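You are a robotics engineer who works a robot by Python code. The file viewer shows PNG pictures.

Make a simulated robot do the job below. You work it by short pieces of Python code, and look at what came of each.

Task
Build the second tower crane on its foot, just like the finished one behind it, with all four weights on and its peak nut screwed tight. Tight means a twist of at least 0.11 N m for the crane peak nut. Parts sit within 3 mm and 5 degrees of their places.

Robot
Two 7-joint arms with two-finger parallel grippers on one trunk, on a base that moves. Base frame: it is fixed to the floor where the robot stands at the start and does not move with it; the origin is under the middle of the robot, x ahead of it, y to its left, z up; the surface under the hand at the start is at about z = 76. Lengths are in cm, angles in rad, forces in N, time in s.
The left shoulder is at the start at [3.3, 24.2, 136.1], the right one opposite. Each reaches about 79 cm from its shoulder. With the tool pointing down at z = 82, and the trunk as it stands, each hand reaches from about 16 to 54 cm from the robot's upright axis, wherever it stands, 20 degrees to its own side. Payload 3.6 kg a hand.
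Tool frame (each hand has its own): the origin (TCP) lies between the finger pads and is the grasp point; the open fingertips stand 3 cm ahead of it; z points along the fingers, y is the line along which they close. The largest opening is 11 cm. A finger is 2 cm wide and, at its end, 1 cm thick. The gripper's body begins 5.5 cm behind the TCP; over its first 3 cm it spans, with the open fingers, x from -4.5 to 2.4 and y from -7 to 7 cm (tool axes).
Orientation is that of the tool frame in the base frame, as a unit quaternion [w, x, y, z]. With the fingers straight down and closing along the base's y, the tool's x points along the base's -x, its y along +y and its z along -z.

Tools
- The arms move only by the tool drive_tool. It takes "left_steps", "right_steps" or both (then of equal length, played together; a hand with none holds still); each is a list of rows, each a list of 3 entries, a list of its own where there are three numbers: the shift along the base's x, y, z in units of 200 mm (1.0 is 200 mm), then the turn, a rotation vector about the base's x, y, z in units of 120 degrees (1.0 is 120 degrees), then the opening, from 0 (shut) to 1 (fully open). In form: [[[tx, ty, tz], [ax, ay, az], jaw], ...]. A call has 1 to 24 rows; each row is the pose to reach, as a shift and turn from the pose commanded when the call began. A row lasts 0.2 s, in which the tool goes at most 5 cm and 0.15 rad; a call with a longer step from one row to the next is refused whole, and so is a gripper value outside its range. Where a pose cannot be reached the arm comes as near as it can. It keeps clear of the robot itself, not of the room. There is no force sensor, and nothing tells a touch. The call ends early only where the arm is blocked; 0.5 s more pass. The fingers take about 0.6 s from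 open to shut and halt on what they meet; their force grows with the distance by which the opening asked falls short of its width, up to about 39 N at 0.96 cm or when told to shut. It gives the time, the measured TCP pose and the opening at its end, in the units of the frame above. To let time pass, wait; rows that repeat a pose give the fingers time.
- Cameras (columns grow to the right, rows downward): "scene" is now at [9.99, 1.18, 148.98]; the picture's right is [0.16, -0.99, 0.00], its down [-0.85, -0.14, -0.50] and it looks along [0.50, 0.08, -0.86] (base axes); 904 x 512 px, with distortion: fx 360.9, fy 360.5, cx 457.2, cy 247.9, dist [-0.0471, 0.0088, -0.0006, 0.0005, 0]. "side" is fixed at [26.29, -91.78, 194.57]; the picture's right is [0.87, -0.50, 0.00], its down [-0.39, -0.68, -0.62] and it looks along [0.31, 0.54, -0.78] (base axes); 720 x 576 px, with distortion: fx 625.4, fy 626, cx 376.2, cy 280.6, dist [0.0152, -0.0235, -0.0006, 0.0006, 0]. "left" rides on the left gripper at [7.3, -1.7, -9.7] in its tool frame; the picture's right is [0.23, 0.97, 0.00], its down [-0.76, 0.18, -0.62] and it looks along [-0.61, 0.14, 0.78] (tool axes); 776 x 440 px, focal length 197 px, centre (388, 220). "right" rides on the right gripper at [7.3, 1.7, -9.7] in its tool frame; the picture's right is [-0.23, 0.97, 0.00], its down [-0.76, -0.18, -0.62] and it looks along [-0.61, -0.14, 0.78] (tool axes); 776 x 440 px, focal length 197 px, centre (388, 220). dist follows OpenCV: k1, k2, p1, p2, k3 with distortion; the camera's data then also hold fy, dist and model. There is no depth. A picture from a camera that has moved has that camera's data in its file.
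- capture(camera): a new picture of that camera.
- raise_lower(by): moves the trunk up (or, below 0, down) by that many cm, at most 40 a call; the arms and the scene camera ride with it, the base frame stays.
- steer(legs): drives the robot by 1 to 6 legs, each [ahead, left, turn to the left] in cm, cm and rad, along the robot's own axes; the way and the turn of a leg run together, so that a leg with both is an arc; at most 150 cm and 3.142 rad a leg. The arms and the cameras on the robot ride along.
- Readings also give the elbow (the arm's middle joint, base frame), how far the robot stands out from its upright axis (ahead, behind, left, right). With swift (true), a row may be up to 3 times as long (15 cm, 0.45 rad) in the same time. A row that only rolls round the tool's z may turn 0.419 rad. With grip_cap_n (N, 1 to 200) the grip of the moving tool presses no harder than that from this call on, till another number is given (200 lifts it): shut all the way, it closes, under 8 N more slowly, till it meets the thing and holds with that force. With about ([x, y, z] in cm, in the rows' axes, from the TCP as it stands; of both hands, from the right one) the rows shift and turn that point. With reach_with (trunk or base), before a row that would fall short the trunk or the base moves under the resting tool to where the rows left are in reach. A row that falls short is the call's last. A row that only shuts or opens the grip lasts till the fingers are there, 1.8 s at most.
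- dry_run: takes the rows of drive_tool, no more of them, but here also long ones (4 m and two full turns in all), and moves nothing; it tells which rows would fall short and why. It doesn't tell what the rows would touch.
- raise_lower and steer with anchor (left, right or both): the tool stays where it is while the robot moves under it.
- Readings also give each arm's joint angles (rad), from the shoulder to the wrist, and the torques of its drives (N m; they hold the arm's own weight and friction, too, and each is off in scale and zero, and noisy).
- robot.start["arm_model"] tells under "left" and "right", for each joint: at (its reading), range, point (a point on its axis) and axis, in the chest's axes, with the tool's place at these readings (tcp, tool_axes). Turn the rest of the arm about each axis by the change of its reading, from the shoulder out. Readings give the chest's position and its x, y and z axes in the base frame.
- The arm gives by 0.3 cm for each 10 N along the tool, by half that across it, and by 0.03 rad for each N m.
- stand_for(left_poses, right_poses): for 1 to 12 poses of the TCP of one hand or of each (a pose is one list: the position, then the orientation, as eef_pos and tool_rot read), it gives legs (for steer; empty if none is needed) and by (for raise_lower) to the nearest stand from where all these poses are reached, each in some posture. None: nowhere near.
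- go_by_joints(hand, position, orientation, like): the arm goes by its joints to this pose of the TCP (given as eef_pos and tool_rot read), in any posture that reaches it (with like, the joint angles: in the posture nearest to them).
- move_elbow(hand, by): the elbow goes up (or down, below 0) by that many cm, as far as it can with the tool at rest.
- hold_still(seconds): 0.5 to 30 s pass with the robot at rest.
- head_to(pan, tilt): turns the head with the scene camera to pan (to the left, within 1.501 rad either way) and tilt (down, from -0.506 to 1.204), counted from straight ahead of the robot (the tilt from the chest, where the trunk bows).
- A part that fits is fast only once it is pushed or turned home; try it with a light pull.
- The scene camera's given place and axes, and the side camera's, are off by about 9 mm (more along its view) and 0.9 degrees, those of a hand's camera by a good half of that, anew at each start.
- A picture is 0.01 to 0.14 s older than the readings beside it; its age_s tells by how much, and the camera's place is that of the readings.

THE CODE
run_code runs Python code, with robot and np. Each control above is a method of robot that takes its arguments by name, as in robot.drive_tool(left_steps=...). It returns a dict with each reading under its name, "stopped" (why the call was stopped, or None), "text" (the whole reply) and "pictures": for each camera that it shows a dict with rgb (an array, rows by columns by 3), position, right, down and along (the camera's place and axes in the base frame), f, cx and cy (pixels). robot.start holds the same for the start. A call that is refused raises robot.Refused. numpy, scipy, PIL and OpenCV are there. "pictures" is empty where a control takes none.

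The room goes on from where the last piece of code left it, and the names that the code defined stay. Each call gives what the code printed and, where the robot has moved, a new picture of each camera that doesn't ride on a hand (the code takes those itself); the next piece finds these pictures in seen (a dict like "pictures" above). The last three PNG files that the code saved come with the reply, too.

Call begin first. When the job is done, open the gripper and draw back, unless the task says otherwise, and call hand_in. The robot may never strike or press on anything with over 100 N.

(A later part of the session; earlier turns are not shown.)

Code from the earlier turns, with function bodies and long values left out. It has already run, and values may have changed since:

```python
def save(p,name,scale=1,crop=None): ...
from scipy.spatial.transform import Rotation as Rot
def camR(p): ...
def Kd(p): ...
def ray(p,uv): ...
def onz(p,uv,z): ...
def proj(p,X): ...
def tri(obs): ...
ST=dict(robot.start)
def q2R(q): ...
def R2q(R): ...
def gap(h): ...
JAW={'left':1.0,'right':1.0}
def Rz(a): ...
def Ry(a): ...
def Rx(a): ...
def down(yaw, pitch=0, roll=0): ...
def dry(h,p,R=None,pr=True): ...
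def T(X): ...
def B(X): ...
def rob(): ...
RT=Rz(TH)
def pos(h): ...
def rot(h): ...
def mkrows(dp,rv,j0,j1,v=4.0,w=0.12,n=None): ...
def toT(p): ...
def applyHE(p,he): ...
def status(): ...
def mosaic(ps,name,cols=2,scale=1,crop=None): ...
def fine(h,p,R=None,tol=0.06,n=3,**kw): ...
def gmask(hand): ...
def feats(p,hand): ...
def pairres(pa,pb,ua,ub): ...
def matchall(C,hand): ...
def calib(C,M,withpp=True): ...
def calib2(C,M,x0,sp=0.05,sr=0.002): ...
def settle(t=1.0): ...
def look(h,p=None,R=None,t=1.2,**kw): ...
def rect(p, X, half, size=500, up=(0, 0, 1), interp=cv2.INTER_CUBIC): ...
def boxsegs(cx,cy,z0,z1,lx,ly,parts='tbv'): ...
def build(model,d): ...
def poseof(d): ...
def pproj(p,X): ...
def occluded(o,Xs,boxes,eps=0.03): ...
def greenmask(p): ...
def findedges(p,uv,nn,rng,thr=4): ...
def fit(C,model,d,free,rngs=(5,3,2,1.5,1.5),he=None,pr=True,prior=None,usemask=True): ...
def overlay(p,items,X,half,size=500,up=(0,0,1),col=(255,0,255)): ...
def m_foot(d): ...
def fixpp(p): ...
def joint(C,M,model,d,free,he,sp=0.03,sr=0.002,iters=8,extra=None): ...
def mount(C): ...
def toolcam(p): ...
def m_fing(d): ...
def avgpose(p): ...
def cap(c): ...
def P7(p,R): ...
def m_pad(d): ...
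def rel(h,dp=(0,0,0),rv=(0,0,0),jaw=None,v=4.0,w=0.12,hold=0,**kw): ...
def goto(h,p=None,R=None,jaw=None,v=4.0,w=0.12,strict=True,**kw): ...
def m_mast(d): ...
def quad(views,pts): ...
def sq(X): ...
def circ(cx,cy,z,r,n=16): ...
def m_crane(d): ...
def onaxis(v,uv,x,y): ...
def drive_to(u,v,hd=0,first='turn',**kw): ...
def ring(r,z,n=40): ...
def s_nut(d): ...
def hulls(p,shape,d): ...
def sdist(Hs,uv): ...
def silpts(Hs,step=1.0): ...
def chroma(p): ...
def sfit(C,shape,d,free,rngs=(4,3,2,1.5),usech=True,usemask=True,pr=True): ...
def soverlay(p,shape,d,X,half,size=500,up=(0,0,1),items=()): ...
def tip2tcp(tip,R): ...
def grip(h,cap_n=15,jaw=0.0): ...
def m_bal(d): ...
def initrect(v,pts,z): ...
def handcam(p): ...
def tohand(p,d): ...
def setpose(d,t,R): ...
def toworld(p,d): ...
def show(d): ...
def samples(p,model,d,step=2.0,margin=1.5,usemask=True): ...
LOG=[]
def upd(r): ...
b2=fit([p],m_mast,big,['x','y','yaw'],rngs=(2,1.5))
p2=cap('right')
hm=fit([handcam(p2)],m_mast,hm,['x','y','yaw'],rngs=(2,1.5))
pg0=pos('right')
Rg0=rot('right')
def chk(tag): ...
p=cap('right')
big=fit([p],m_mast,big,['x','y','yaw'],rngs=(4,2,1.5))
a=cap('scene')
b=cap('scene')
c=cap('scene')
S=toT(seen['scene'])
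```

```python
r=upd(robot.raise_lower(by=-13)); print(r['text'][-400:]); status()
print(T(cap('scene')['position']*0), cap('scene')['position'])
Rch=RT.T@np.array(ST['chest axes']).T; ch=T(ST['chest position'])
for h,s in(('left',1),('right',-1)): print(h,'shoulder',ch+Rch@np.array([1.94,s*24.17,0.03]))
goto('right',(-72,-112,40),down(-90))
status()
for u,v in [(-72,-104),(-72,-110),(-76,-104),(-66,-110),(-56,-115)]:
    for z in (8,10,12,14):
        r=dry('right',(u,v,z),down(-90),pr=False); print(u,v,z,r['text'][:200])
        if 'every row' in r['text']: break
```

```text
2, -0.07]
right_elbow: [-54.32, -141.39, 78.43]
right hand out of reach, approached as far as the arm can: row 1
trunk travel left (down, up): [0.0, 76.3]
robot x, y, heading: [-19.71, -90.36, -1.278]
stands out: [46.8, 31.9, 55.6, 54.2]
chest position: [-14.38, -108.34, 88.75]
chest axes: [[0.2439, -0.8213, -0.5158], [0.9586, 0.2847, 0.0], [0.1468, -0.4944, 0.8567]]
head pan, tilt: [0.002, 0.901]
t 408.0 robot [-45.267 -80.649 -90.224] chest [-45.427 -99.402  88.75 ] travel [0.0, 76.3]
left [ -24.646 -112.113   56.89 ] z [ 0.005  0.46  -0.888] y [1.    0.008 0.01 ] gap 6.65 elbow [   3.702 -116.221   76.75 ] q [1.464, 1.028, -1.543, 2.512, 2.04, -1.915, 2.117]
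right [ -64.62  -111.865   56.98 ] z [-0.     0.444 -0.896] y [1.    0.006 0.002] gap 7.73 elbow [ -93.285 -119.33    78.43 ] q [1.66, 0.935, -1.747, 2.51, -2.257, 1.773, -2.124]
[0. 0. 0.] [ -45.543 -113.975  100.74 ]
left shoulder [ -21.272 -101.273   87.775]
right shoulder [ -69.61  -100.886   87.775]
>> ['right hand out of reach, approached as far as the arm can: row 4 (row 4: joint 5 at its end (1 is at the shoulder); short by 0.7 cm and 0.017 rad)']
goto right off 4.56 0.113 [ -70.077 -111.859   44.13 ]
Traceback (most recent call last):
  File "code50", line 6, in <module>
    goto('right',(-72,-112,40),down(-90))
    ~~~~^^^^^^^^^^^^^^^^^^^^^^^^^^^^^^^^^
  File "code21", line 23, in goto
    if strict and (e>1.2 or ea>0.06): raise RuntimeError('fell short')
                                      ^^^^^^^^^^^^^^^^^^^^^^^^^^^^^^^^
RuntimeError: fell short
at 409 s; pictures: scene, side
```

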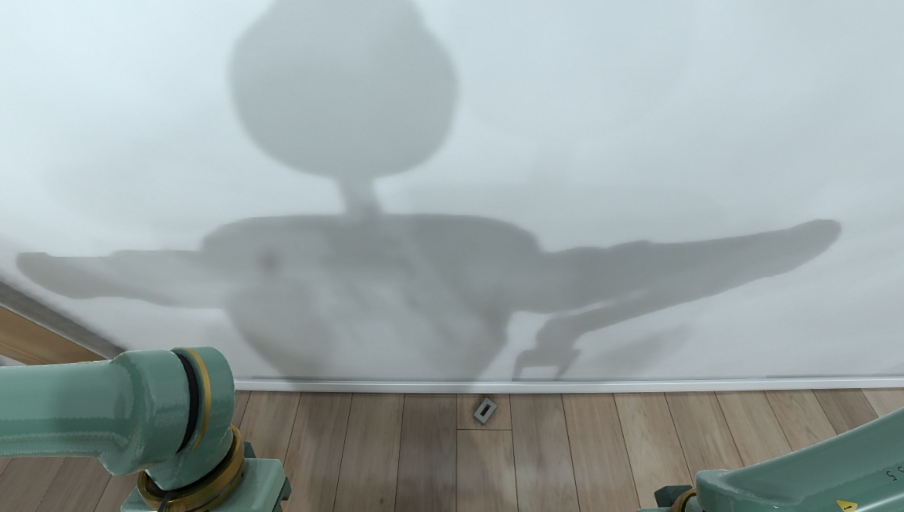

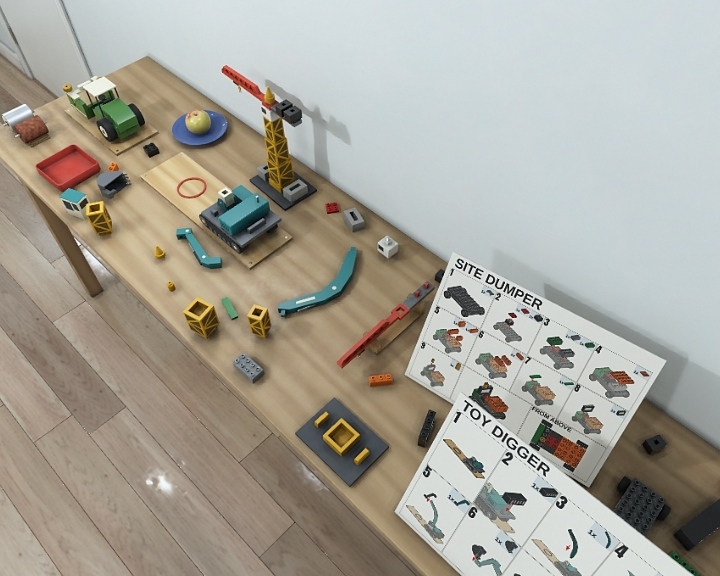

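```python
AM=robot.start['arm_model']
def fk(h,q,full=False):
    m=AM[h]; R=np.eye(3); t=np.zeros(3); pts=[];axs=[]
    for i in range(7):
        a=np.array(m['axis'][i],float);a/=np.linalg.norm(a);c=np.array(m['point'][i],float)
        pts.append(R@c+t);axs.append(R@a)
        Ri=Rot.from_rotvec(a*(q[i]-m['at'][i])).as_matrix()
        t=R@(c-Ri@c)+t; R=R@Ri
    p=R@np.array(m['tcp'])+t; Rt=R@np.array(m['tool_axes']).T
    return (p,Rt,np.array(pts),np.array(axs)) if full else (p,Rt)
def chest(): return T(ST['chest position']),RT.T@np.array(ST['chest axes']).T
def fkw(h,q,ch=None):
    c,Rc=ch or chest(); p,R,pts,ax=fk(h,q,True); return c+Rc@p,Rc@R,pts@Rc.T+c,ax@Rc.T
for h in('left','right'):
    p,R,pts,_=fkw(h,ST[h+'_joint angles']); print(h,p,pos(h),Rot.from_matrix(R@rot(h).T).as_rotvec(),pts[3],T(ST[h+'_elbow']),ST[h+'_joint angles'])
for q4 in (0.035,0.15,0.3,0.45,0.6):
    q=np.array(AM['right']['at']);q[3]=q4;_,_,pts,_=fk('right',q,True);print(q4,np.linalg.norm(pts[5]-pts[1]))
def ik(h,p,R,q0,ch=None,elbow=None,mar=0.12,it=60):
    lo,hi=np.array(AM[h]['range']).T; lo=lo+mar;hi=hi-mar; q=np.clip(np.array(q0,float),lo,hi)
    for k in range(it):
        pp,RR,pts,ax=fkw(h,q,ch); e=np.r_[np.array(p)-pp,20*Rot.from_matrix(R@RR.T).as_rotvec()]
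        if np.linalg.norm(e)<0.02: break
        J=np.r_[np.cross(ax,pp-pts).T,20*ax.T]
        for _ in range(3):
            dq=J.T@np.linalg.solve(J@J.T+1.0*np.eye(6),e); bad=((q<=lo+1e-6)&(dq<0))|((q>=hi-1e-6)&(dq>0))
            if not bad.any(): break
            J[:,bad]=0
        dq*=min(1,0.4/max(abs(dq).max(),1e-9)); q=np.clip(q+dq,lo,hi)
    return q,np.linalg.norm(e),pts
ZF=0
pr=cap('right'); pl_=cap('left'); upd(robot.head_to(pan=0,tilt=0.9)); S=cap('scene')
CHLOW=(chest(),rob())
mosaic([rect(q,(-52,-138,1.5),10,500) for q in (S,pr,pl_)],'a.png',3); mosaic([pr,pl_],'b.png')
```

```text
left [ -24.598 -111.956   56.849] [ -24.649 -112.091   56.85 ] [0.002 0.001 0.001] [   3.749 -116.369   76.589] [   3.702 -116.221   76.75 ] [1.463, 1.026, -1.545, 2.506, 2.046, -1.913, 2.112]
right [ -70.138 -111.967   44.228] [ -70.077 -111.859   44.13 ] [-0.001  0.    -0.001] [ -93.033 -120.082   79.787] [ -93.036 -120.159   79.66 ] [1.833, 0.894, -2.501, 2.372, -2.859, 1.19, -1.651]
0.035 60.0888078028771
0.15 60.264716905079254
0.3 60.19526896465003
0.45 59.78791444720653
0.6 59.044954661484596
at 410 s; pictures: scene, side, a.png, b.png
```

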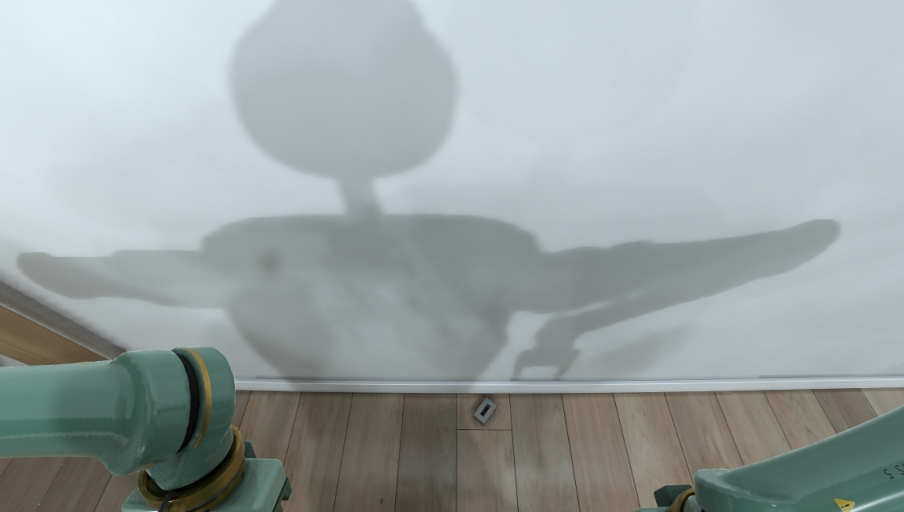

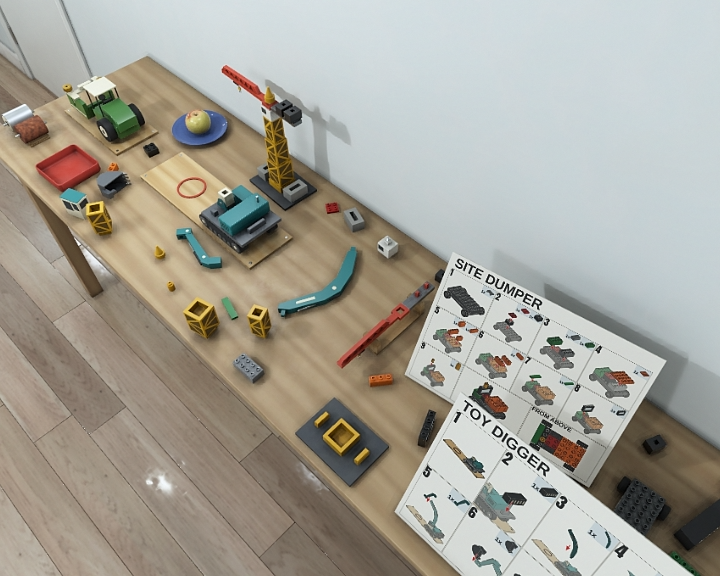

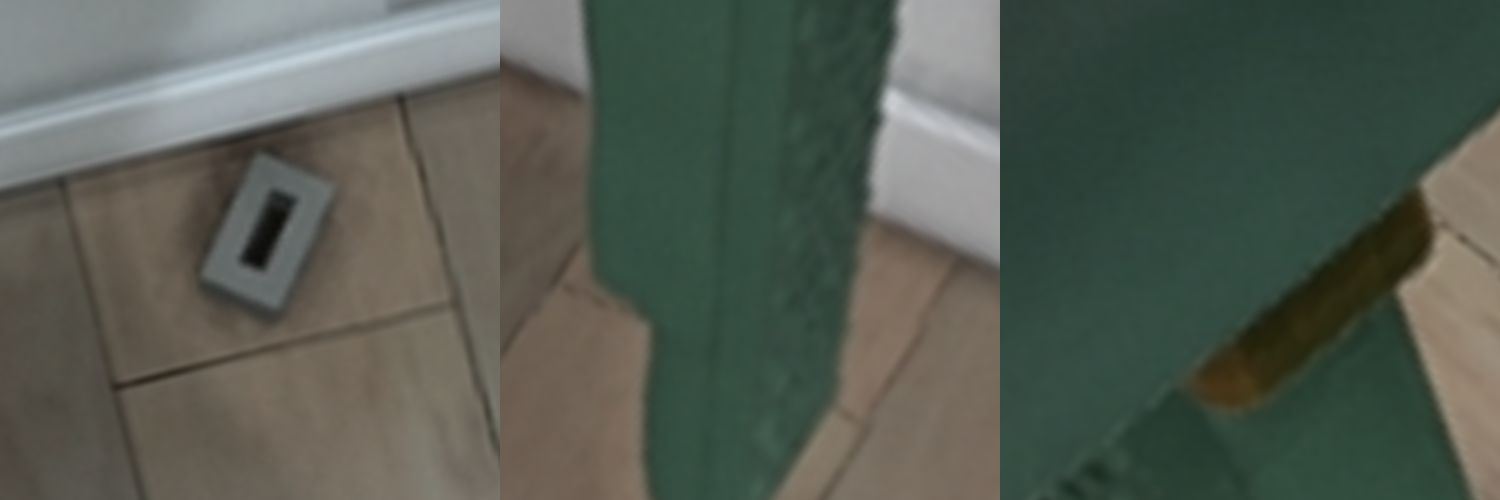

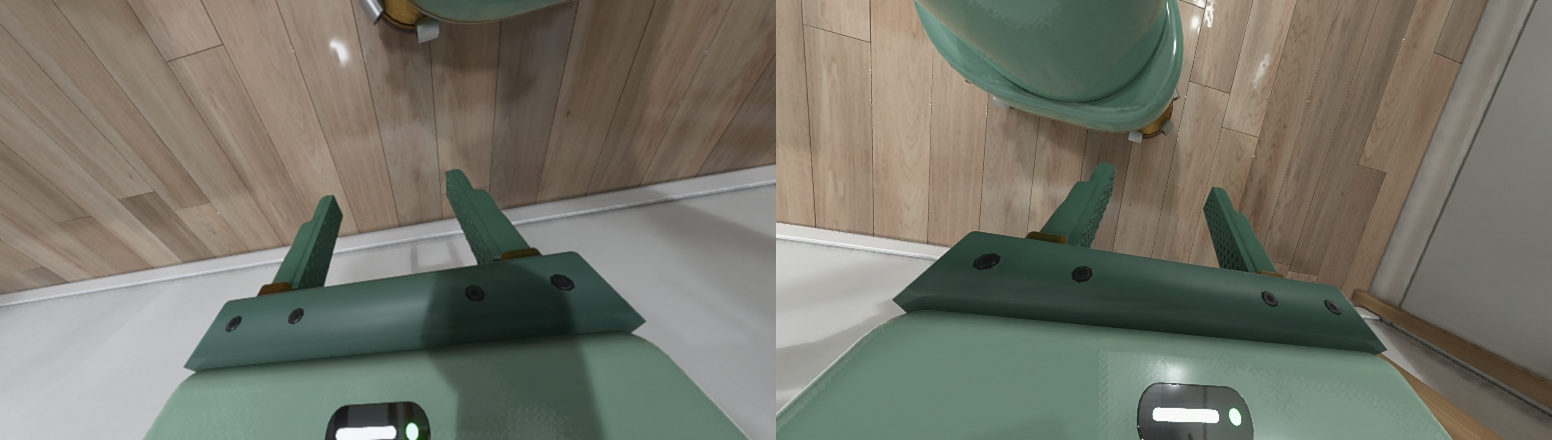

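```python
X=onz(rect(S,(-52,-138,1.5),10,500),[(198,277),(262,150),(336,184),(276,313)],2.6); print(X, onz(S,[(400,393),(560,391)],0))
goto('right',(-66,-114,58),down(-90,20))
upd(robot.raise_lower(by=40)); status()
goto('left',(-25,-114,112),down(-90)); goto('right',(-65,-114,112),down(-90))
upd(robot.steer(legs=[[-20,0,0]]))
drive_to(-35,-60,-90,first='move')
drive_to(-2,-10,0)
upd(robot.head_to(pan=0,tilt=0.95)); status()
```

```text
[[ -49.676 -137.182    2.6  ]
 [ -53.475 -141.561    2.6  ]
 [ -55.952 -139.435    2.6  ]
 [ -52.266 -134.978    2.6  ]] [[ -30.176 -143.412    0.   ]
 [ -73.795 -143.579    0.   ]]
>> ['right hand out of reach, approached as far as the arm can: row 1 (row 1: joint 3, 5 at its end (1 is at the shoulder); short by 3.1 cm and 0.122 rad)']
goto right off 14.23 0.457 [ -70.016 -112.003   44.5  ]
Traceback (most recent call last):
  File "code52", line 3, in <module>
    goto('right',(-66,-114,58),down(-90,20))
    ~~~~^^^^^^^^^^^^^^^^^^^^^^^^^^^^^^^^^^^^
  File "code21", line 23, in goto
    if strict and (e>1.2 or ea>0.06): raise RuntimeError('fell short')
                                      ^^^^^^^^^^^^^^^^^^^^^^^^^^^^^^^^
RuntimeError: fell short
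at 411 s; pictures: scene, side
```

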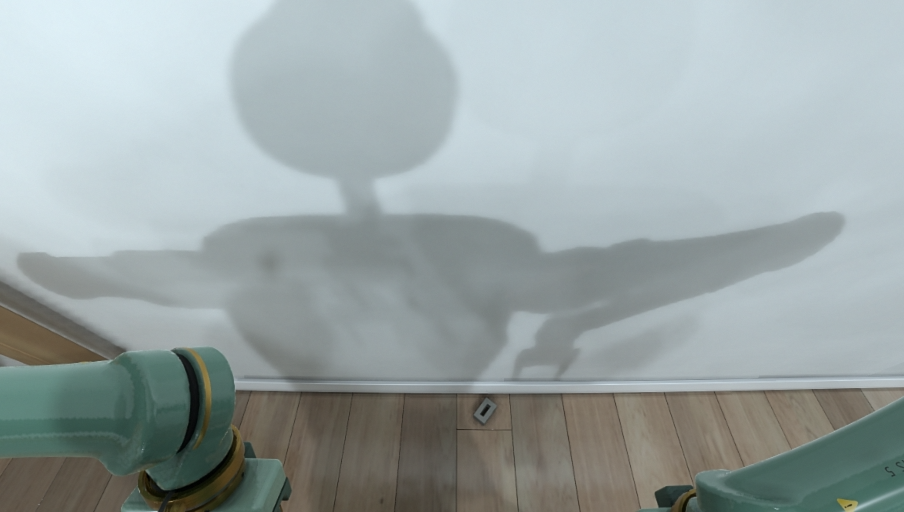

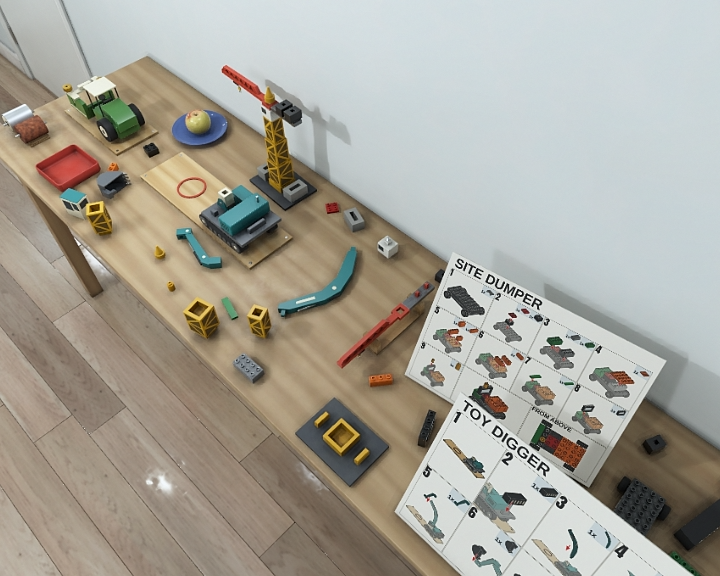

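```python
print(ST['right_joint angles'])
r=upd(robot.move_elbow(hand='right',by=-5)); print(ST['right_joint angles'],r['text'][-300:])
for tgt,R in [((-68,-120,44),down(-90)),((-66,-120,50),down(-90,10))]:
    r=dry('right',tgt,R)
```

```text
[1.876, 0.86, -2.548, 2.388, -2.868, 1.178, -1.595]
[1.843, 0.895, -2.499, 2.391, -2.866, 1.21, -1.651] m can: row 1
trunk travel left (down, up): [0.0, 76.3]
robot x, y, heading: [-19.71, -90.37, -1.278]
stands out: [47.2, 31.9, 55.6, 54.9]
chest position: [-14.42, -108.34, 88.72]
chest axes: [[0.2436, -0.8203, -0.5175], [0.9586, 0.2847, 0.0], [0.1473, -0.4961, 0.8557]]
head pan, tilt: [0.002, 0.901]
every row is in reach
right hand would fall short: row 1, 2, 3 (row 1: joint 3, 5 at its end (1 is at the shoulder); short by 1.0 cm and 0.035 rad; another posture of the arm reaches the last pose; with reach_with the robot looks for a place from which the rows are in reach)
at 412 s; pictures: scene, side
```

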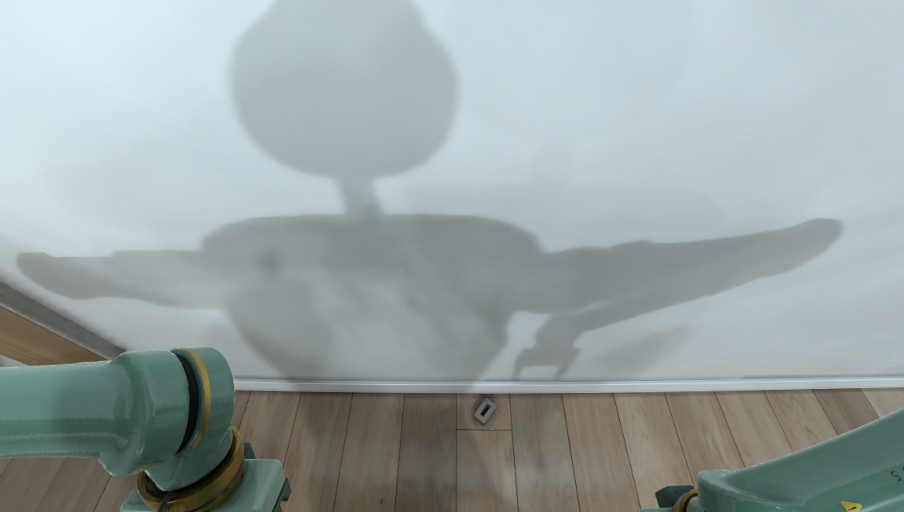

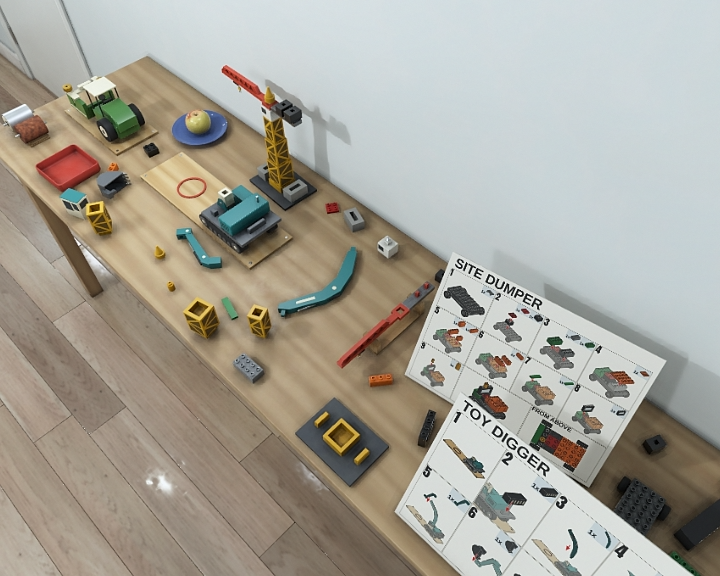

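```python
goto('right',(-68,-120,44),down(-90)); print(ST['right_joint angles'])
rng_=np.random.default_rng(0)
def iks(h,p,R,ch=None,n=40):
    lo,hi=np.array(AM[h]['range']).T; out=[]
    for k in range(n):
        q,e,pts=ik(h,p,R,rng_.uniform(lo,hi),ch,mar=0.15)
        if e<0.05: out.append((min((q-lo).min(),(hi-q).min()),q,pts[3]))
    return sorted(out,key=lambda x:-x[0])
for yaw in (-90,-270):
  for z in (16,24):
    print('yaw',yaw,'z',z)
    R=down(-90,5,15)@Rz(0 if yaw==-90 else 180)
    for m,q,el in iks('right',(-55.3,-116,z),R)[:7]: print('  ',round(m,2),q,el-[-45.3,-80.6,0])
```

```text
[1.772, 0.883, -2.227, 2.255, -2.761, 1.271, -1.831]
yaw -90 z 16
   0.68 [ 0.929  0.274 -1.876  0.977  0.435 -0.455  1.722] [-30.285 -31.051  58.652]
   0.66 [ 0.613  0.261 -1.174  0.977  0.521 -0.593  1.037] [-29.883 -23.549  56.837]
   0.32 [ 1.082  0.194 -2.249  0.977  0.289 -0.4    2.201] [-28.336 -34.667  59.911]
   0.21 [ 0.314 -0.195  0.002  0.978  0.328 -0.785  0.037] [-18.327 -16.281  57.071]
   0.19 [ 0.314 -0.216  0.042  0.978  0.316 -0.789  0.003] [-17.818 -16.311  57.173]
   0.15 [ 0.317 -0.25   0.111  0.977  0.297 -0.793 -0.055] [-16.968 -16.445  57.353]
   0.15 [ 0.317 -0.251  0.114  0.978  0.296 -0.793 -0.057] [-16.935 -16.442  57.361]
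yaw -90 z 24
   0.44 [ 1.187  0.418 -2.122  1.487  0.423 -0.74   2.134] [-34.947 -36.767  62.973]
   0.43 [ 1.193  0.415 -2.131  1.487  0.421 -0.738  2.143] [-34.87  -36.895  63.026]
   0.43 [ 1.195  0.413 -2.134  1.487  0.42  -0.737  2.147] [-34.834 -36.95   63.047]
   0.39 [ 0.143 -0.008 -0.301  1.487  0.436 -1.121  0.482] [-23.204 -10.774  57.735]
   0.34 [ 1.249  0.379 -2.226  1.487  0.394 -0.721  2.251] [-33.953 -38.267  63.622]
   0.18 [ 0.105 -0.223 -0.05   1.487  0.366 -1.147  0.206] [-17.274 -10.147  58.795]
   0.16 [ 0.104 -0.243 -0.027  1.487  0.359 -1.149  0.182] [-16.748 -10.186  58.917]
yaw -270 z 16
   0.69 [ 0.84   0.292 -1.679  0.977  0.481 -0.491 -1.633] [-30.704 -28.965  58.052]
   0.69 [ 0.846  0.292 -1.693  0.977  0.478 -0.489 -1.619] [-30.69  -29.11   58.092]
   0.68 [ 0.902  0.282 -1.817  0.977  0.451 -0.466 -1.487] [-30.456 -30.426  58.464]
   0.68 [ 0.67   0.28  -1.305  0.977  0.52  -0.566 -1.99 ] [-30.355 -24.925  57.098]
   0.68 [ 0.665  0.278 -1.294  0.978  0.519 -0.569 -1.999] [-30.328 -24.805  57.075]
   0.67 [ 0.64   0.271 -1.238  0.977  0.521 -0.58  -2.05 ] [-30.134 -24.211  56.958]
   0.63 [ 0.54   0.224 -1.     0.977  0.515 -0.629 -2.255] [-28.952 -21.776  56.555]
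yaw -270 z 24
   0.91 [ 0.848  0.509 -1.596  1.487  0.514 -0.847 -1.503] [-37.133 -28.772  60.142]
   0.87 [ 0.588  0.468 -1.2    1.487  0.535 -0.934 -1.826] [-36.09  -22.599  58.533]
   0.8 [ 0.44   0.396 -0.959  1.487  0.53  -0.988 -2.026] [-34.234 -18.854  57.812]
   0.22 [ 0.12  -0.1   -0.192  1.487  0.407 -1.135 -2.778] [-20.663 -10.263  58.118]
   0.22 [ 0.12  -0.1   -0.192  1.487  0.407 -1.135 -2.778] [-20.644 -10.259  58.123]
   0.15 [ 1.351  0.289 -2.414  1.487  0.329 -0.691 -0.653] [-31.619 -40.805  64.87 ]
   0.15 [ 1.352  0.287 -2.416  1.487  0.328 -0.691 -0.651] [-31.581 -40.827  64.878]
at 413 s; pictures: scene, side
```

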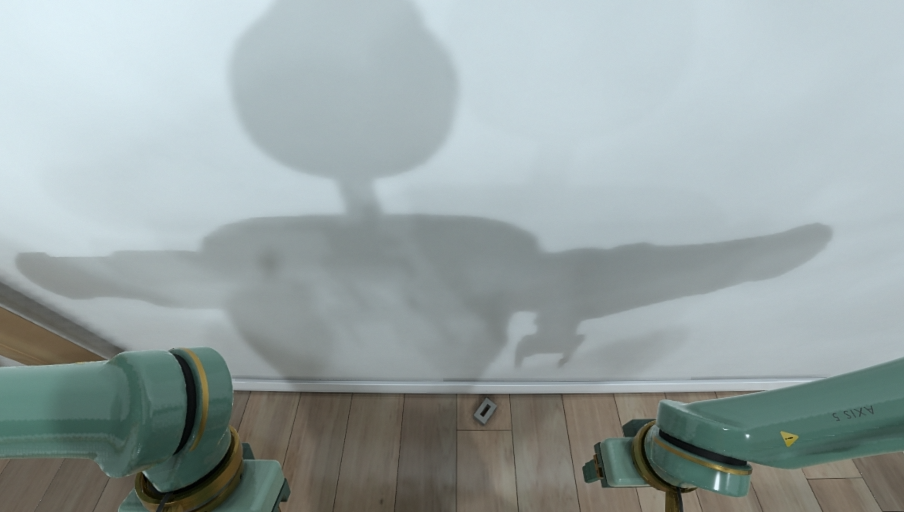

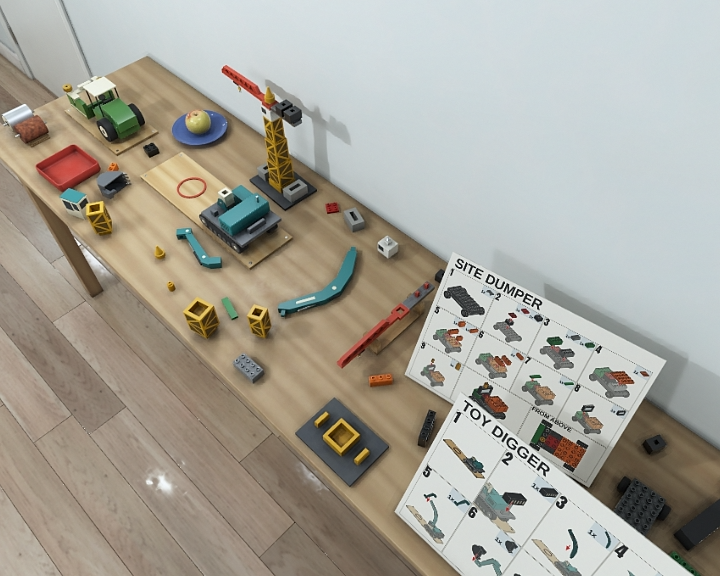

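```python
def loc(f,l,z):
    u,v,hd=rob(); return np.array([u,v,0])+Rz(hd)@np.array([f,l,z])
def byjoints(h,p,R,like):
    q,e,pts=ik(h,p,R,like); print(h,'ik',q,round(e,3))
    r=upd(robot.go_by_joints(hand=h,position=[float(x) for x in B(p)],orientation=R2q(RT@R),like=[float(x) for x in q]))
    print(ST[h+'_joint angles'],pos(h)-p); return r
drive_to(-41,-72,-90)
hd=rob()[2]
byjoints('right',loc(38,-18,40),down(hd),[1.2,0.6,-1.8,1.9,0.5,-1.2,1.8])
goto('left',loc(38,20,50),down(hd,10))
byjoints('left',loc(38,18,40),down(hd),[1.2,0.6,-1.8,1.9,-0.5,1.2,-1.8])
status()
```

```text
robot at [-40.872 -71.985 -90.625]
right ik [ 1.239  0.815 -1.745  2.138  1.038 -1.538  1.982] 0.002
[1.197, 0.817, -1.698, 2.131, 1.038, -1.553, 1.958] [ 0.021  0.08  -0.31 ]
>> ['left hand out of reach, approached as far as the arm can: row 1 (row 1: joint 4 at its end (1 is at the shoulder); short by 0.7 cm and 0.052 rad)']
goto left off 8.64 0.611 [ -20.41  -104.175   56.08 ]
Traceback (most recent call last):
  File "code55", line 11, in <module>
    goto('left',loc(38,20,50),down(hd,10))
    ~~~~^^^^^^^^^^^^^^^^^^^^^^^^^^^^^^^^^^
  File "code21", line 23, in goto
    if strict and (e>1.2 or ea>0.06): raise RuntimeError('fell short')
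                                      ^^^^^^^^^^^^^^^^^^^^^^^^^^^^^^^^
RuntimeError: fell short
at 420 s; pictures: scene, side
```

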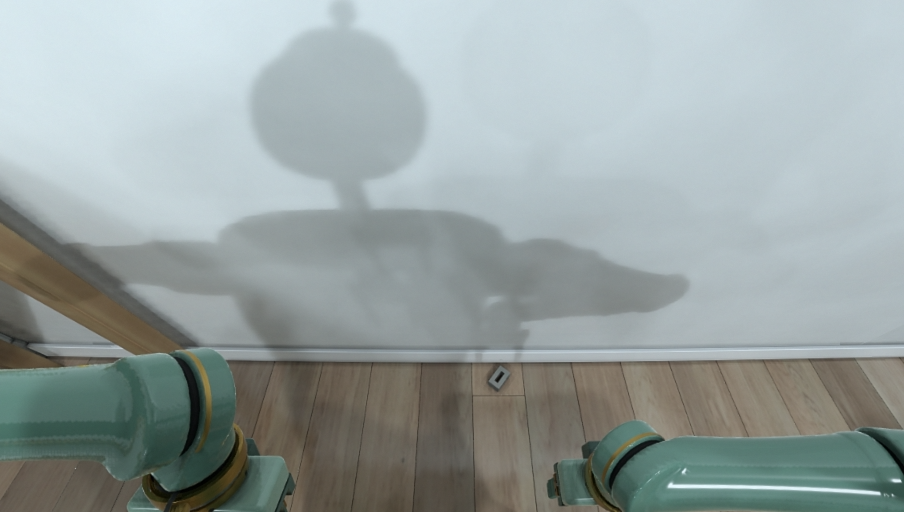

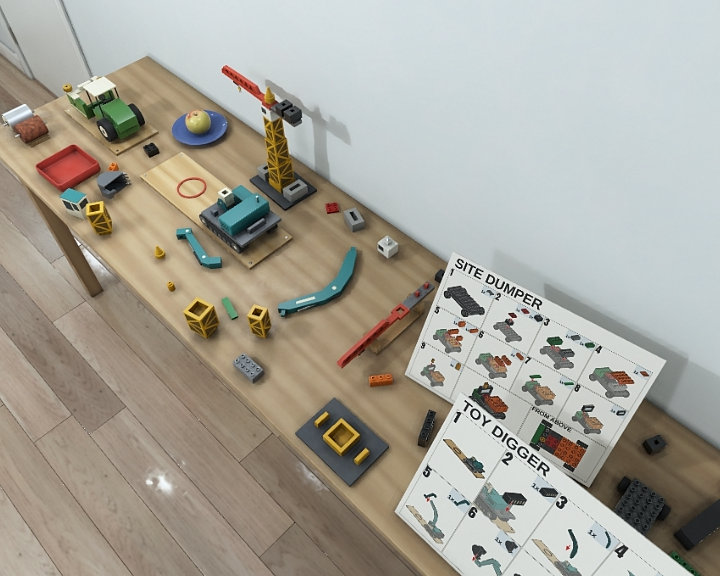

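```python
status()
byjoints('left',loc(38,18,40),down(hd),[1.2,0.8,-1.7,2.1,-1.0,1.5,-1.9])
status()
def goto2(pl,Rl,pr,Rr,v=3.0,w=0.1,hold=0,jl=None,jr=None):
    d={}
    for h,p,R in(('left',pl,Rl),('right',pr,Rr)):
        d[h]=(np.zeros(3) if p is None else np.array(p,float)-pos(h),np.zeros(3) if R is None else Rot.from_matrix(R@rot(h).T).as_rotvec())
    return rel2(d['left'][0],d['right'][0],d['left'][1],d['right'][1],v,w,hold)
def oddlines(r): return [l for l in r['text'].split('\n') if not l.startswith(('time_s','left_','right_','trunk travel','robot x','stands out','chest ','head pan','left joints allow','right joints allow'))]
def rel2(dl,dr,rl=(0,0,0),rr=(0,0,0),v=3.0,w=0.1,hold=0):
    dl,dr,rl,rr=[np.array(x,float) for x in(dl,dr,rl,rr)]
    n=max(1,int(np.ceil(max(np.linalg.norm(dl)/v,np.linalg.norm(dr)/v,np.linalg.norm(rl)/w,np.linalg.norm(rr)/w))))
    k=int(np.ceil(n/(24-hold))); m=int(np.ceil(n/k))
    for i in range(k):
        L=mkrows(dl/k,rl/k,0,JAW['left'],n=m);Rr=mkrows(dr/k,rr/k,0,JAW['right'],n=m)
        if i==k-1: L+=[L[-1]]*hold;Rr+=[Rr[-1]]*hold
        r=upd(robot.drive_tool(left_steps=L,right_steps=Rr)); odd=oddlines(r)
        if odd: print('>>',odd)
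        if odd or r.get('stopped'): return False
    return True
print(goto2(loc(38,11,24),down(hd,5,-15),loc(38,-11,24),down(hd,5,15))); status()
print(goto2(loc(38,9,16),down(hd,5,-15),loc(38,-9,16),down(hd,5,15))); settle(); status()
mosaic([cap('left'),cap('right')],'a.png')
```

```text
t 419.9 robot [-40.906 -72.027 -90.625] chest [-41.101 -91.031  88.62 ] travel [0.1, 76.4]
left [ -20.41  -104.175   56.08 ] z [ 0.005  0.422 -0.906] y [1.    0.003 0.007] gap 6.65 elbow [   8.106 -107.8     76.15 ] q [1.456, 1.025, -1.539, 2.51, 1.988, -1.911, 2.117]
right [ -59.257 -109.75    39.74 ] z [-0.001  0.004 -1.   ] y [ 1.    -0.01  -0.001] gap 7.73 elbow [ -86.116 -106.245   68.52 ] q [1.199, 0.817, -1.698, 2.131, 1.045, -1.555, 1.957]
left ik [ 1.826  0.54  -2.446  2.121 -2.742  1.107 -1.453] 0.649
[1.677, 0.656, -2.276, 2.133, -2.852, 1.251, -1.614] [-0.066  0.035 -0.35 ]
t 426.1 robot [-40.906 -72.027 -90.625] chest [-41.1   -91.063  88.58 ] travel [0.1, 76.4]
left [ -23.387 -110.187   39.65 ] z [-0.001  0.002 -1.   ] y [ 1.    -0.006 -0.001] gap 6.65 elbow [   0.119 -115.732   74.61 ] q [1.677, 0.656, -2.276, 2.133, -2.852, 1.251, -1.614]
right [ -59.257 -109.75    39.73 ] z [-0.     0.007 -1.   ] y [ 1.   -0.01 -0.  ] gap 7.73 elbow [ -86.431 -106.044   68.62 ] q [1.201, 0.819, -1.696, 2.133, 1.045, -1.555, 1.958]
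>> ['left hand out of reach, approached as far as the arm can: row 2 (row 2: joint 3, 5 at its end (1 is at the shoulder); short by 2.0 cm and 0.035 rad)']
False
t 427.7 robot [-40.906 -72.027 -90.625] chest [-41.098 -91.021  88.65 ] travel [0.1, 76.4]
left [ -24.765 -110.142   36.14 ] z [-0.054 -0.007 -0.999] y [ 0.998 -0.013 -0.054] gap 6.65 elbow [  -5.293 -119.41    75.61 ] q [1.77, 0.442, -2.524, 2.002, -2.854, 0.967, -1.255]
right [ -56.889 -109.701   34.53 ] z [ 0.087 -0.031 -0.996] y [ 0.996 -0.01   0.087] gap 7.73 elbow [ -84.525 -104.838   66.31 ] q [1.103, 0.74, -1.698, 1.95, 0.853, -1.314, 1.857]
>> ['left hand out of reach, approached as far as the arm can: row 1 (row 1: joint 5 at its end (1 is at the shoulder); short by 1.8 cm and 0.017 rad)']
False
t 429.4 robot [-40.906 -72.027 -90.625] chest [-41.1   -91.063  88.58 ] travel [0.1, 76.4]
left [ -25.128 -110.272   35.35 ] z [-0.063 -0.009 -0.998] y [ 0.998 -0.012 -0.063] gap 6.65 elbow [  -5.214 -118.911   74.33 ] q [1.735, 0.452, -2.492, 1.97, -2.852, 0.962, -1.286]
right [ -56.308 -109.784   32.23 ] z [ 0.107 -0.038 -0.994] y [ 0.994 -0.003  0.107] gap 7.73 elbow [ -83.36  -104.483   65.13 ] q [1.073, 0.7, -1.7, 1.861, 0.796, -1.23, 1.819]
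at 429 s; pictures: scene, side, a.png
```

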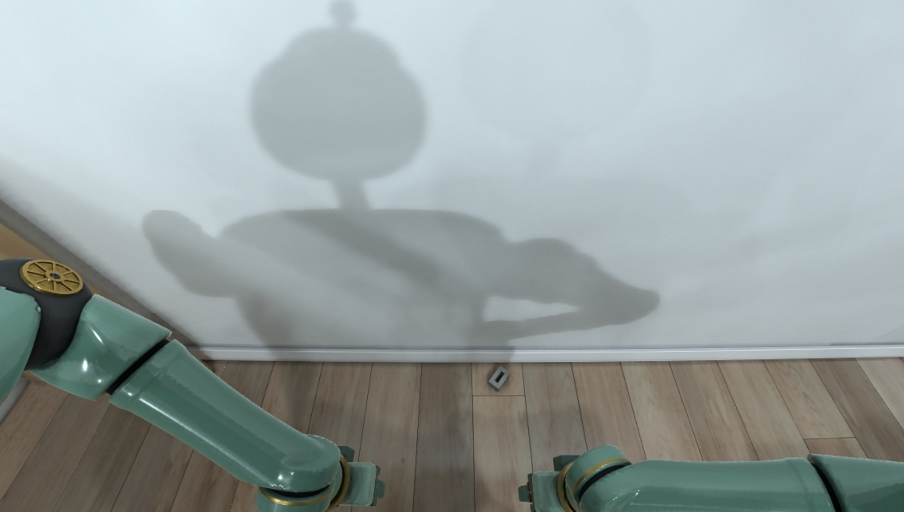

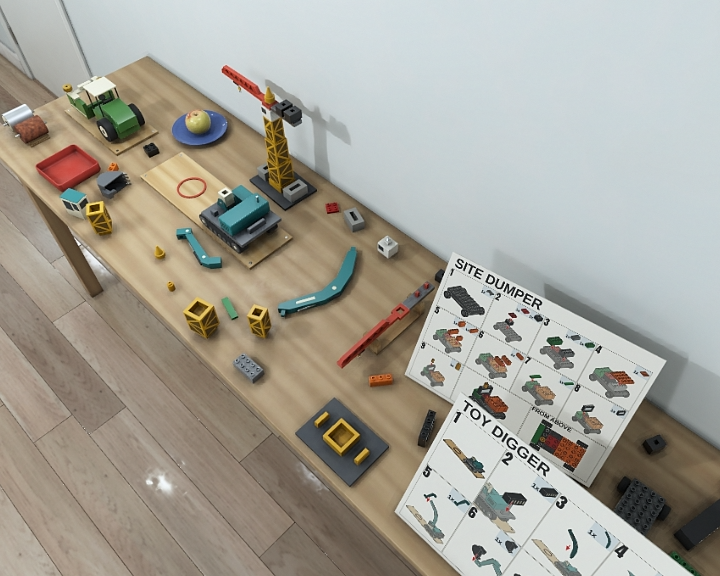

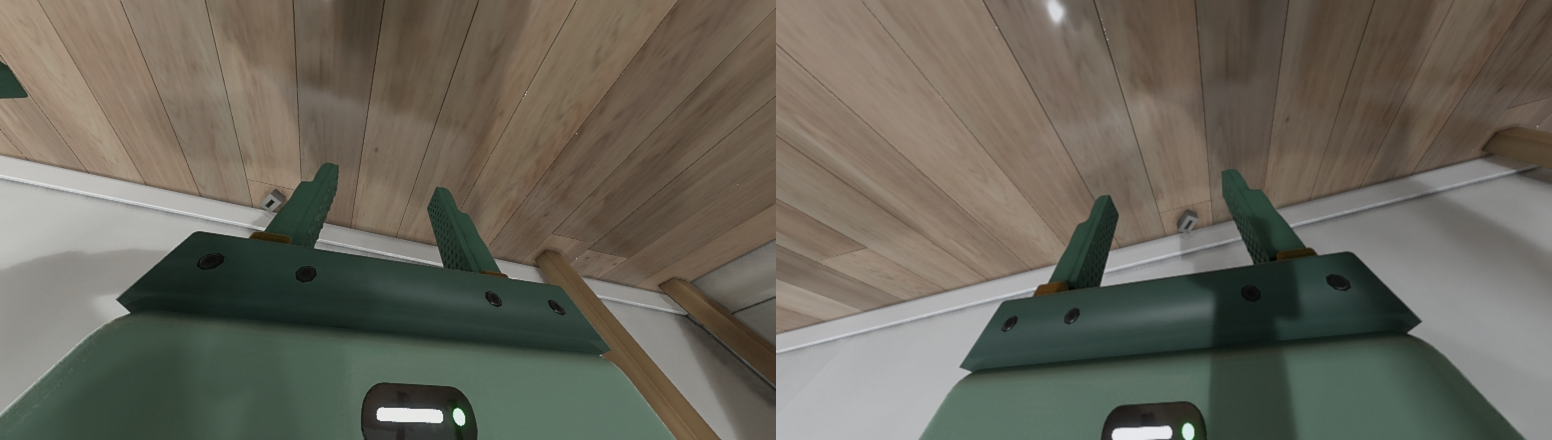

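```python
QG=[1.2,0.82,-1.7,2.13,1.04,-1.55,1.96]
goto('right',loc(38,-20,38),down(hd))
byjoints('left',loc(38,18,40),down(hd),QG)
ok=goto2(loc(38,11,24),down(hd,5,-15),loc(38,-11,24),down(hd,5,15)); status()
if ok: ok=goto2(loc(38,9,16),down(hd,5,-15),loc(38,-9,16),down(hd,5,15)); settle(); status()
mosaic([cap('left'),cap('right')],'a.png')
```

```text
left ik [ 1.202  0.819 -1.701  2.14   1.04  -1.559  1.965] 0.002
[1.175, 0.819, -1.67, 2.129, 1.038, -1.567, 1.951] [ 0.044  0.085 -0.36 ]
t 437.7 robot [-40.906 -72.027 -90.625] chest [-41.101 -91.031  88.62 ] travel [0.1, 76.4]
left [ -30.493 -110.273   24.08 ] z [-0.261 -0.076 -0.962] y [ 0.965 -0.033 -0.259] gap 6.65 elbow [  -4.084 -104.168   61.32 ] q [0.958, 0.52, -1.681, 1.461, 0.592, -0.789, 1.634]
right [ -52.094 -109.818   23.93 ] z [ 0.253 -0.089 -0.963] y [0.967 0.013 0.253] gap 7.73 elbow [ -78.366 -103.846   61.41 ] q [0.965, 0.518, -1.703, 1.461, 0.567, -0.789, 1.672]
t 439.8 robot [-40.906 -72.027 -90.625] chest [-41.101 -91.031  88.62 ] travel [0.1, 76.4]
left [ -32.13  -109.982   16.02 ] z [-0.259 -0.084 -0.962] y [ 0.966 -0.036 -0.257] gap 6.65 elbow [ -11.854 -103.11    58.39 ] q [0.895, 0.255, -1.719, 0.915, 0.585, -0.463, 1.449]
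right [ -50.53  -109.867   16.01 ] z [ 0.261 -0.086 -0.962] y [0.965 0.011 0.261] gap 7.73 elbow [ -70.233 -102.829   58.55 ] q [0.913, 0.255, -1.751, 0.92, 0.592, -0.454, 1.475]
at 440 s; pictures: scene, side, a.png
```

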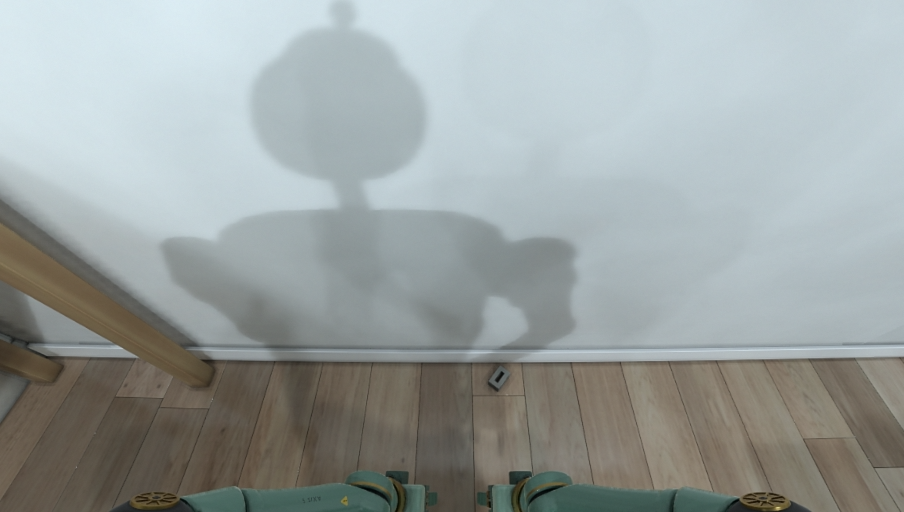

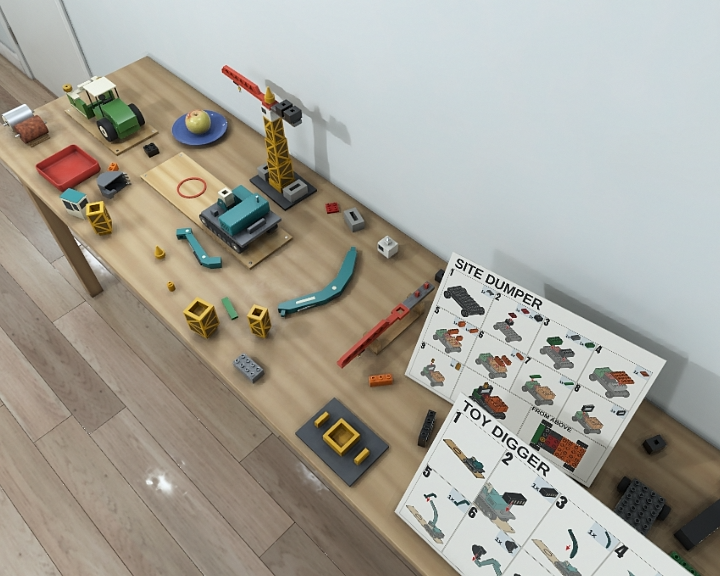

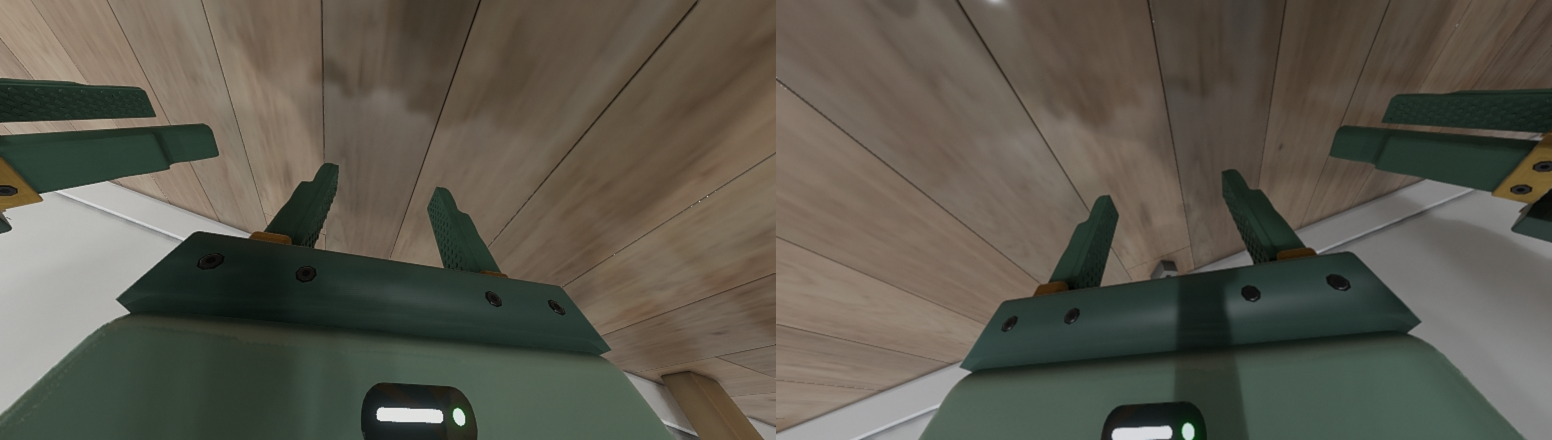

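```python
def relp(tag=''):
    settle(0.7); a=pos('left')+15*rot('left')[:,2]; b=pos('right')+15*rot('right')[:,2]
    print(tag,(a-b)@Rz(rob()[2]),'mid',((a+b)/2-loc(0,0,0))@Rz(rob()[2]),'chest z',ST['chest position'][2],'q4',ST['left_joint angles'][3],'q5',ST['left_joint angles'][4],ST['right_joint angles'][4])
relp('start')
rel2((0,0,12),(0,0,12),v=2); relp('up12')
for i in range(4):
    r=upd(robot.raise_lower(by=12)); print(oddlines(r)); relp('trunk')
rel2((0,0,16),(0,0,16),v=2); relp('up16')
upd(robot.steer(legs=[[-10,0,0]])); relp('back')
status()
```

```text
start [-0.029 10.618 -0.008] mid [39.18   0.018  1.591] chest z 88.62 q4 0.915 q5 0.585 0.592
up12 [ 0.072 10.64  -0.129] mid [39.192  0.041 13.772] chest z 88.61 q4 1.642 q5 0.614 0.616
[]
trunk [ 0.015 10.306 -0.276] mid [39.54  -0.239 25.837] chest z 100.42 q4 1.508 q5 0.749 0.764
[]
trunk [ 0.087 10.535 -0.306] mid [39.654 -0.244 37.774] chest z 112.46 q4 1.353 q5 0.787 0.801
[]
trunk [ 0.02  10.37  -0.209] mid [39.491 -0.386 49.796] chest z 124.48 q4 1.201 q5 0.773 0.792
[]
trunk [ 0.048 10.594 -0.267] mid [39.581 -0.348 61.808] chest z 136.52 q4 1.096 q5 0.723 0.74
up16 [-0.037 10.529 -0.301] mid [39.532 -0.229 77.701] chest z 136.52 q4 1.747 q5 0.965 0.99
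back [-0.053 10.482 -0.161] mid [39.349 -0.143 77.722] chest z 136.46 q4 1.747 q5 0.965 0.99
t 459.5 robot [-40.839 -62.093 -90.339] chest [-40.849 -63.46  136.46 ] travel [-47.8, 28.5]
left [ -32.054 -100.123   92.06 ] z [-0.261 -0.088 -0.961] y [ 0.965 -0.037 -0.259] gap 6.65 elbow [-16.421 -71.838 105.97 ] q [0.145, 0.044, -0.365, 1.747, 0.965, -2.018, 1.07]
right [ -50.335 -100.097   92.23 ] z [ 0.259 -0.089 -0.962] y [0.966 0.015 0.258] gap 7.73 elbow [-66.077 -71.756 105.69 ] q [0.161, 0.061, -0.384, 1.744, 0.99, -2.021, 1.1]
at 460 s; pictures: scene, side
```

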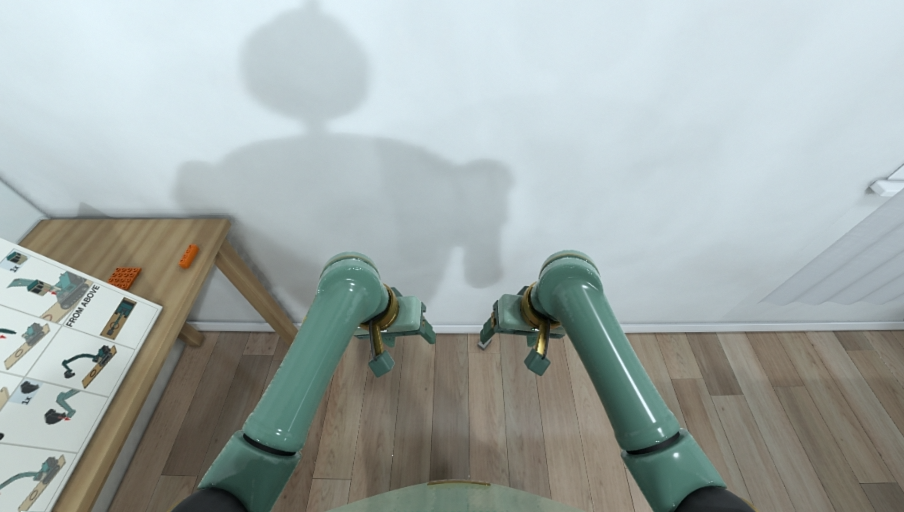

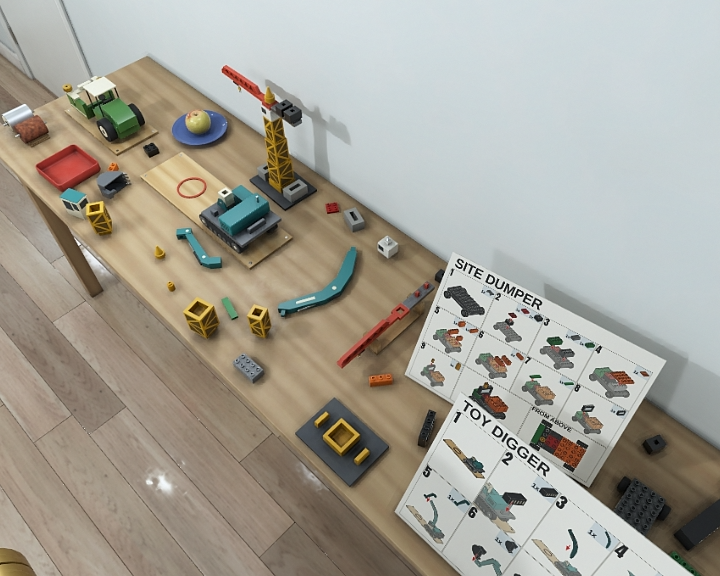

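```python
hd=rob()[2]
goto2(loc(34,20,112),down(hd),loc(34,-20,112),down(hd))
drive_to(-35,-30,-90,first='move')
drive_to(0,-14,0)
upd(robot.head_to(pan=0,tilt=0.95))
status()
CT=[look('right',(52,-30,98),down(0),jaw=1.0)]
CT.append(look('right',(54,-34,95),down(-25,5)))
CT.append(look('right',(48,-22,95),down(0,15)))
goto('right',(36,-34,110),down(0))
CS=[look('left',(46,8,95),down(0),jaw=1.0)]
CS.append(look('left',(38,6,92),down(0,15)))
goto('left',(36,6,110),down(0))
status()
mosaic(CT+CS,'a.png')
```

```text
robot at [-34.996 -30.396 -90.51 ]
robot at [  0.423 -13.221   1.621]
t 473.2 robot [  0.401 -13.225   1.621] chest [  1.485 -13.065 136.44 ] travel [-47.8, 28.5]
left [ 33.233   8.108 111.83 ] z [-0.002 -0.002 -1.   ] y [-0.031  1.    -0.002] gap 6.65 elbow [ 20.536  32.694 122.01 ] q [0.866, 0.805, -0.92, 2.25, 2.189, -2.48, 2.187]
right [ 34.592 -31.876 112.   ] z [ 0.     0.002 -1.   ] y [-0.033  0.999  0.002] gap 7.73 elbow [ 23.304 -57.203 122.28 ] q [0.883, 0.792, -0.935, 2.244, 2.185, -2.473, 2.192]
t 491.9 robot [  0.41  -13.228   1.621] chest [  1.453 -13.17  136.43 ] travel [-47.8, 28.5]
left [ 35.736   6.172 109.81 ] z [ 0.004  0.001 -1.   ] y [0.002 1.    0.001] gap 11.01 elbow [ 22.12   30.213 120.62 ] q [0.864, 0.703, -0.955, 2.131, 2.082, -2.459, 2.098]
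right [ 36.08  -33.848 109.73 ] z [ 0.005  0.003 -1.   ] y [0.002 1.    0.003] gap 10.97 elbow [ 21.788 -57.817 120.93 ] q [0.78, 0.813, -0.86, 2.187, 2.075, -2.431, 2.065]
at 492 s; pictures: scene, side, a.png
```

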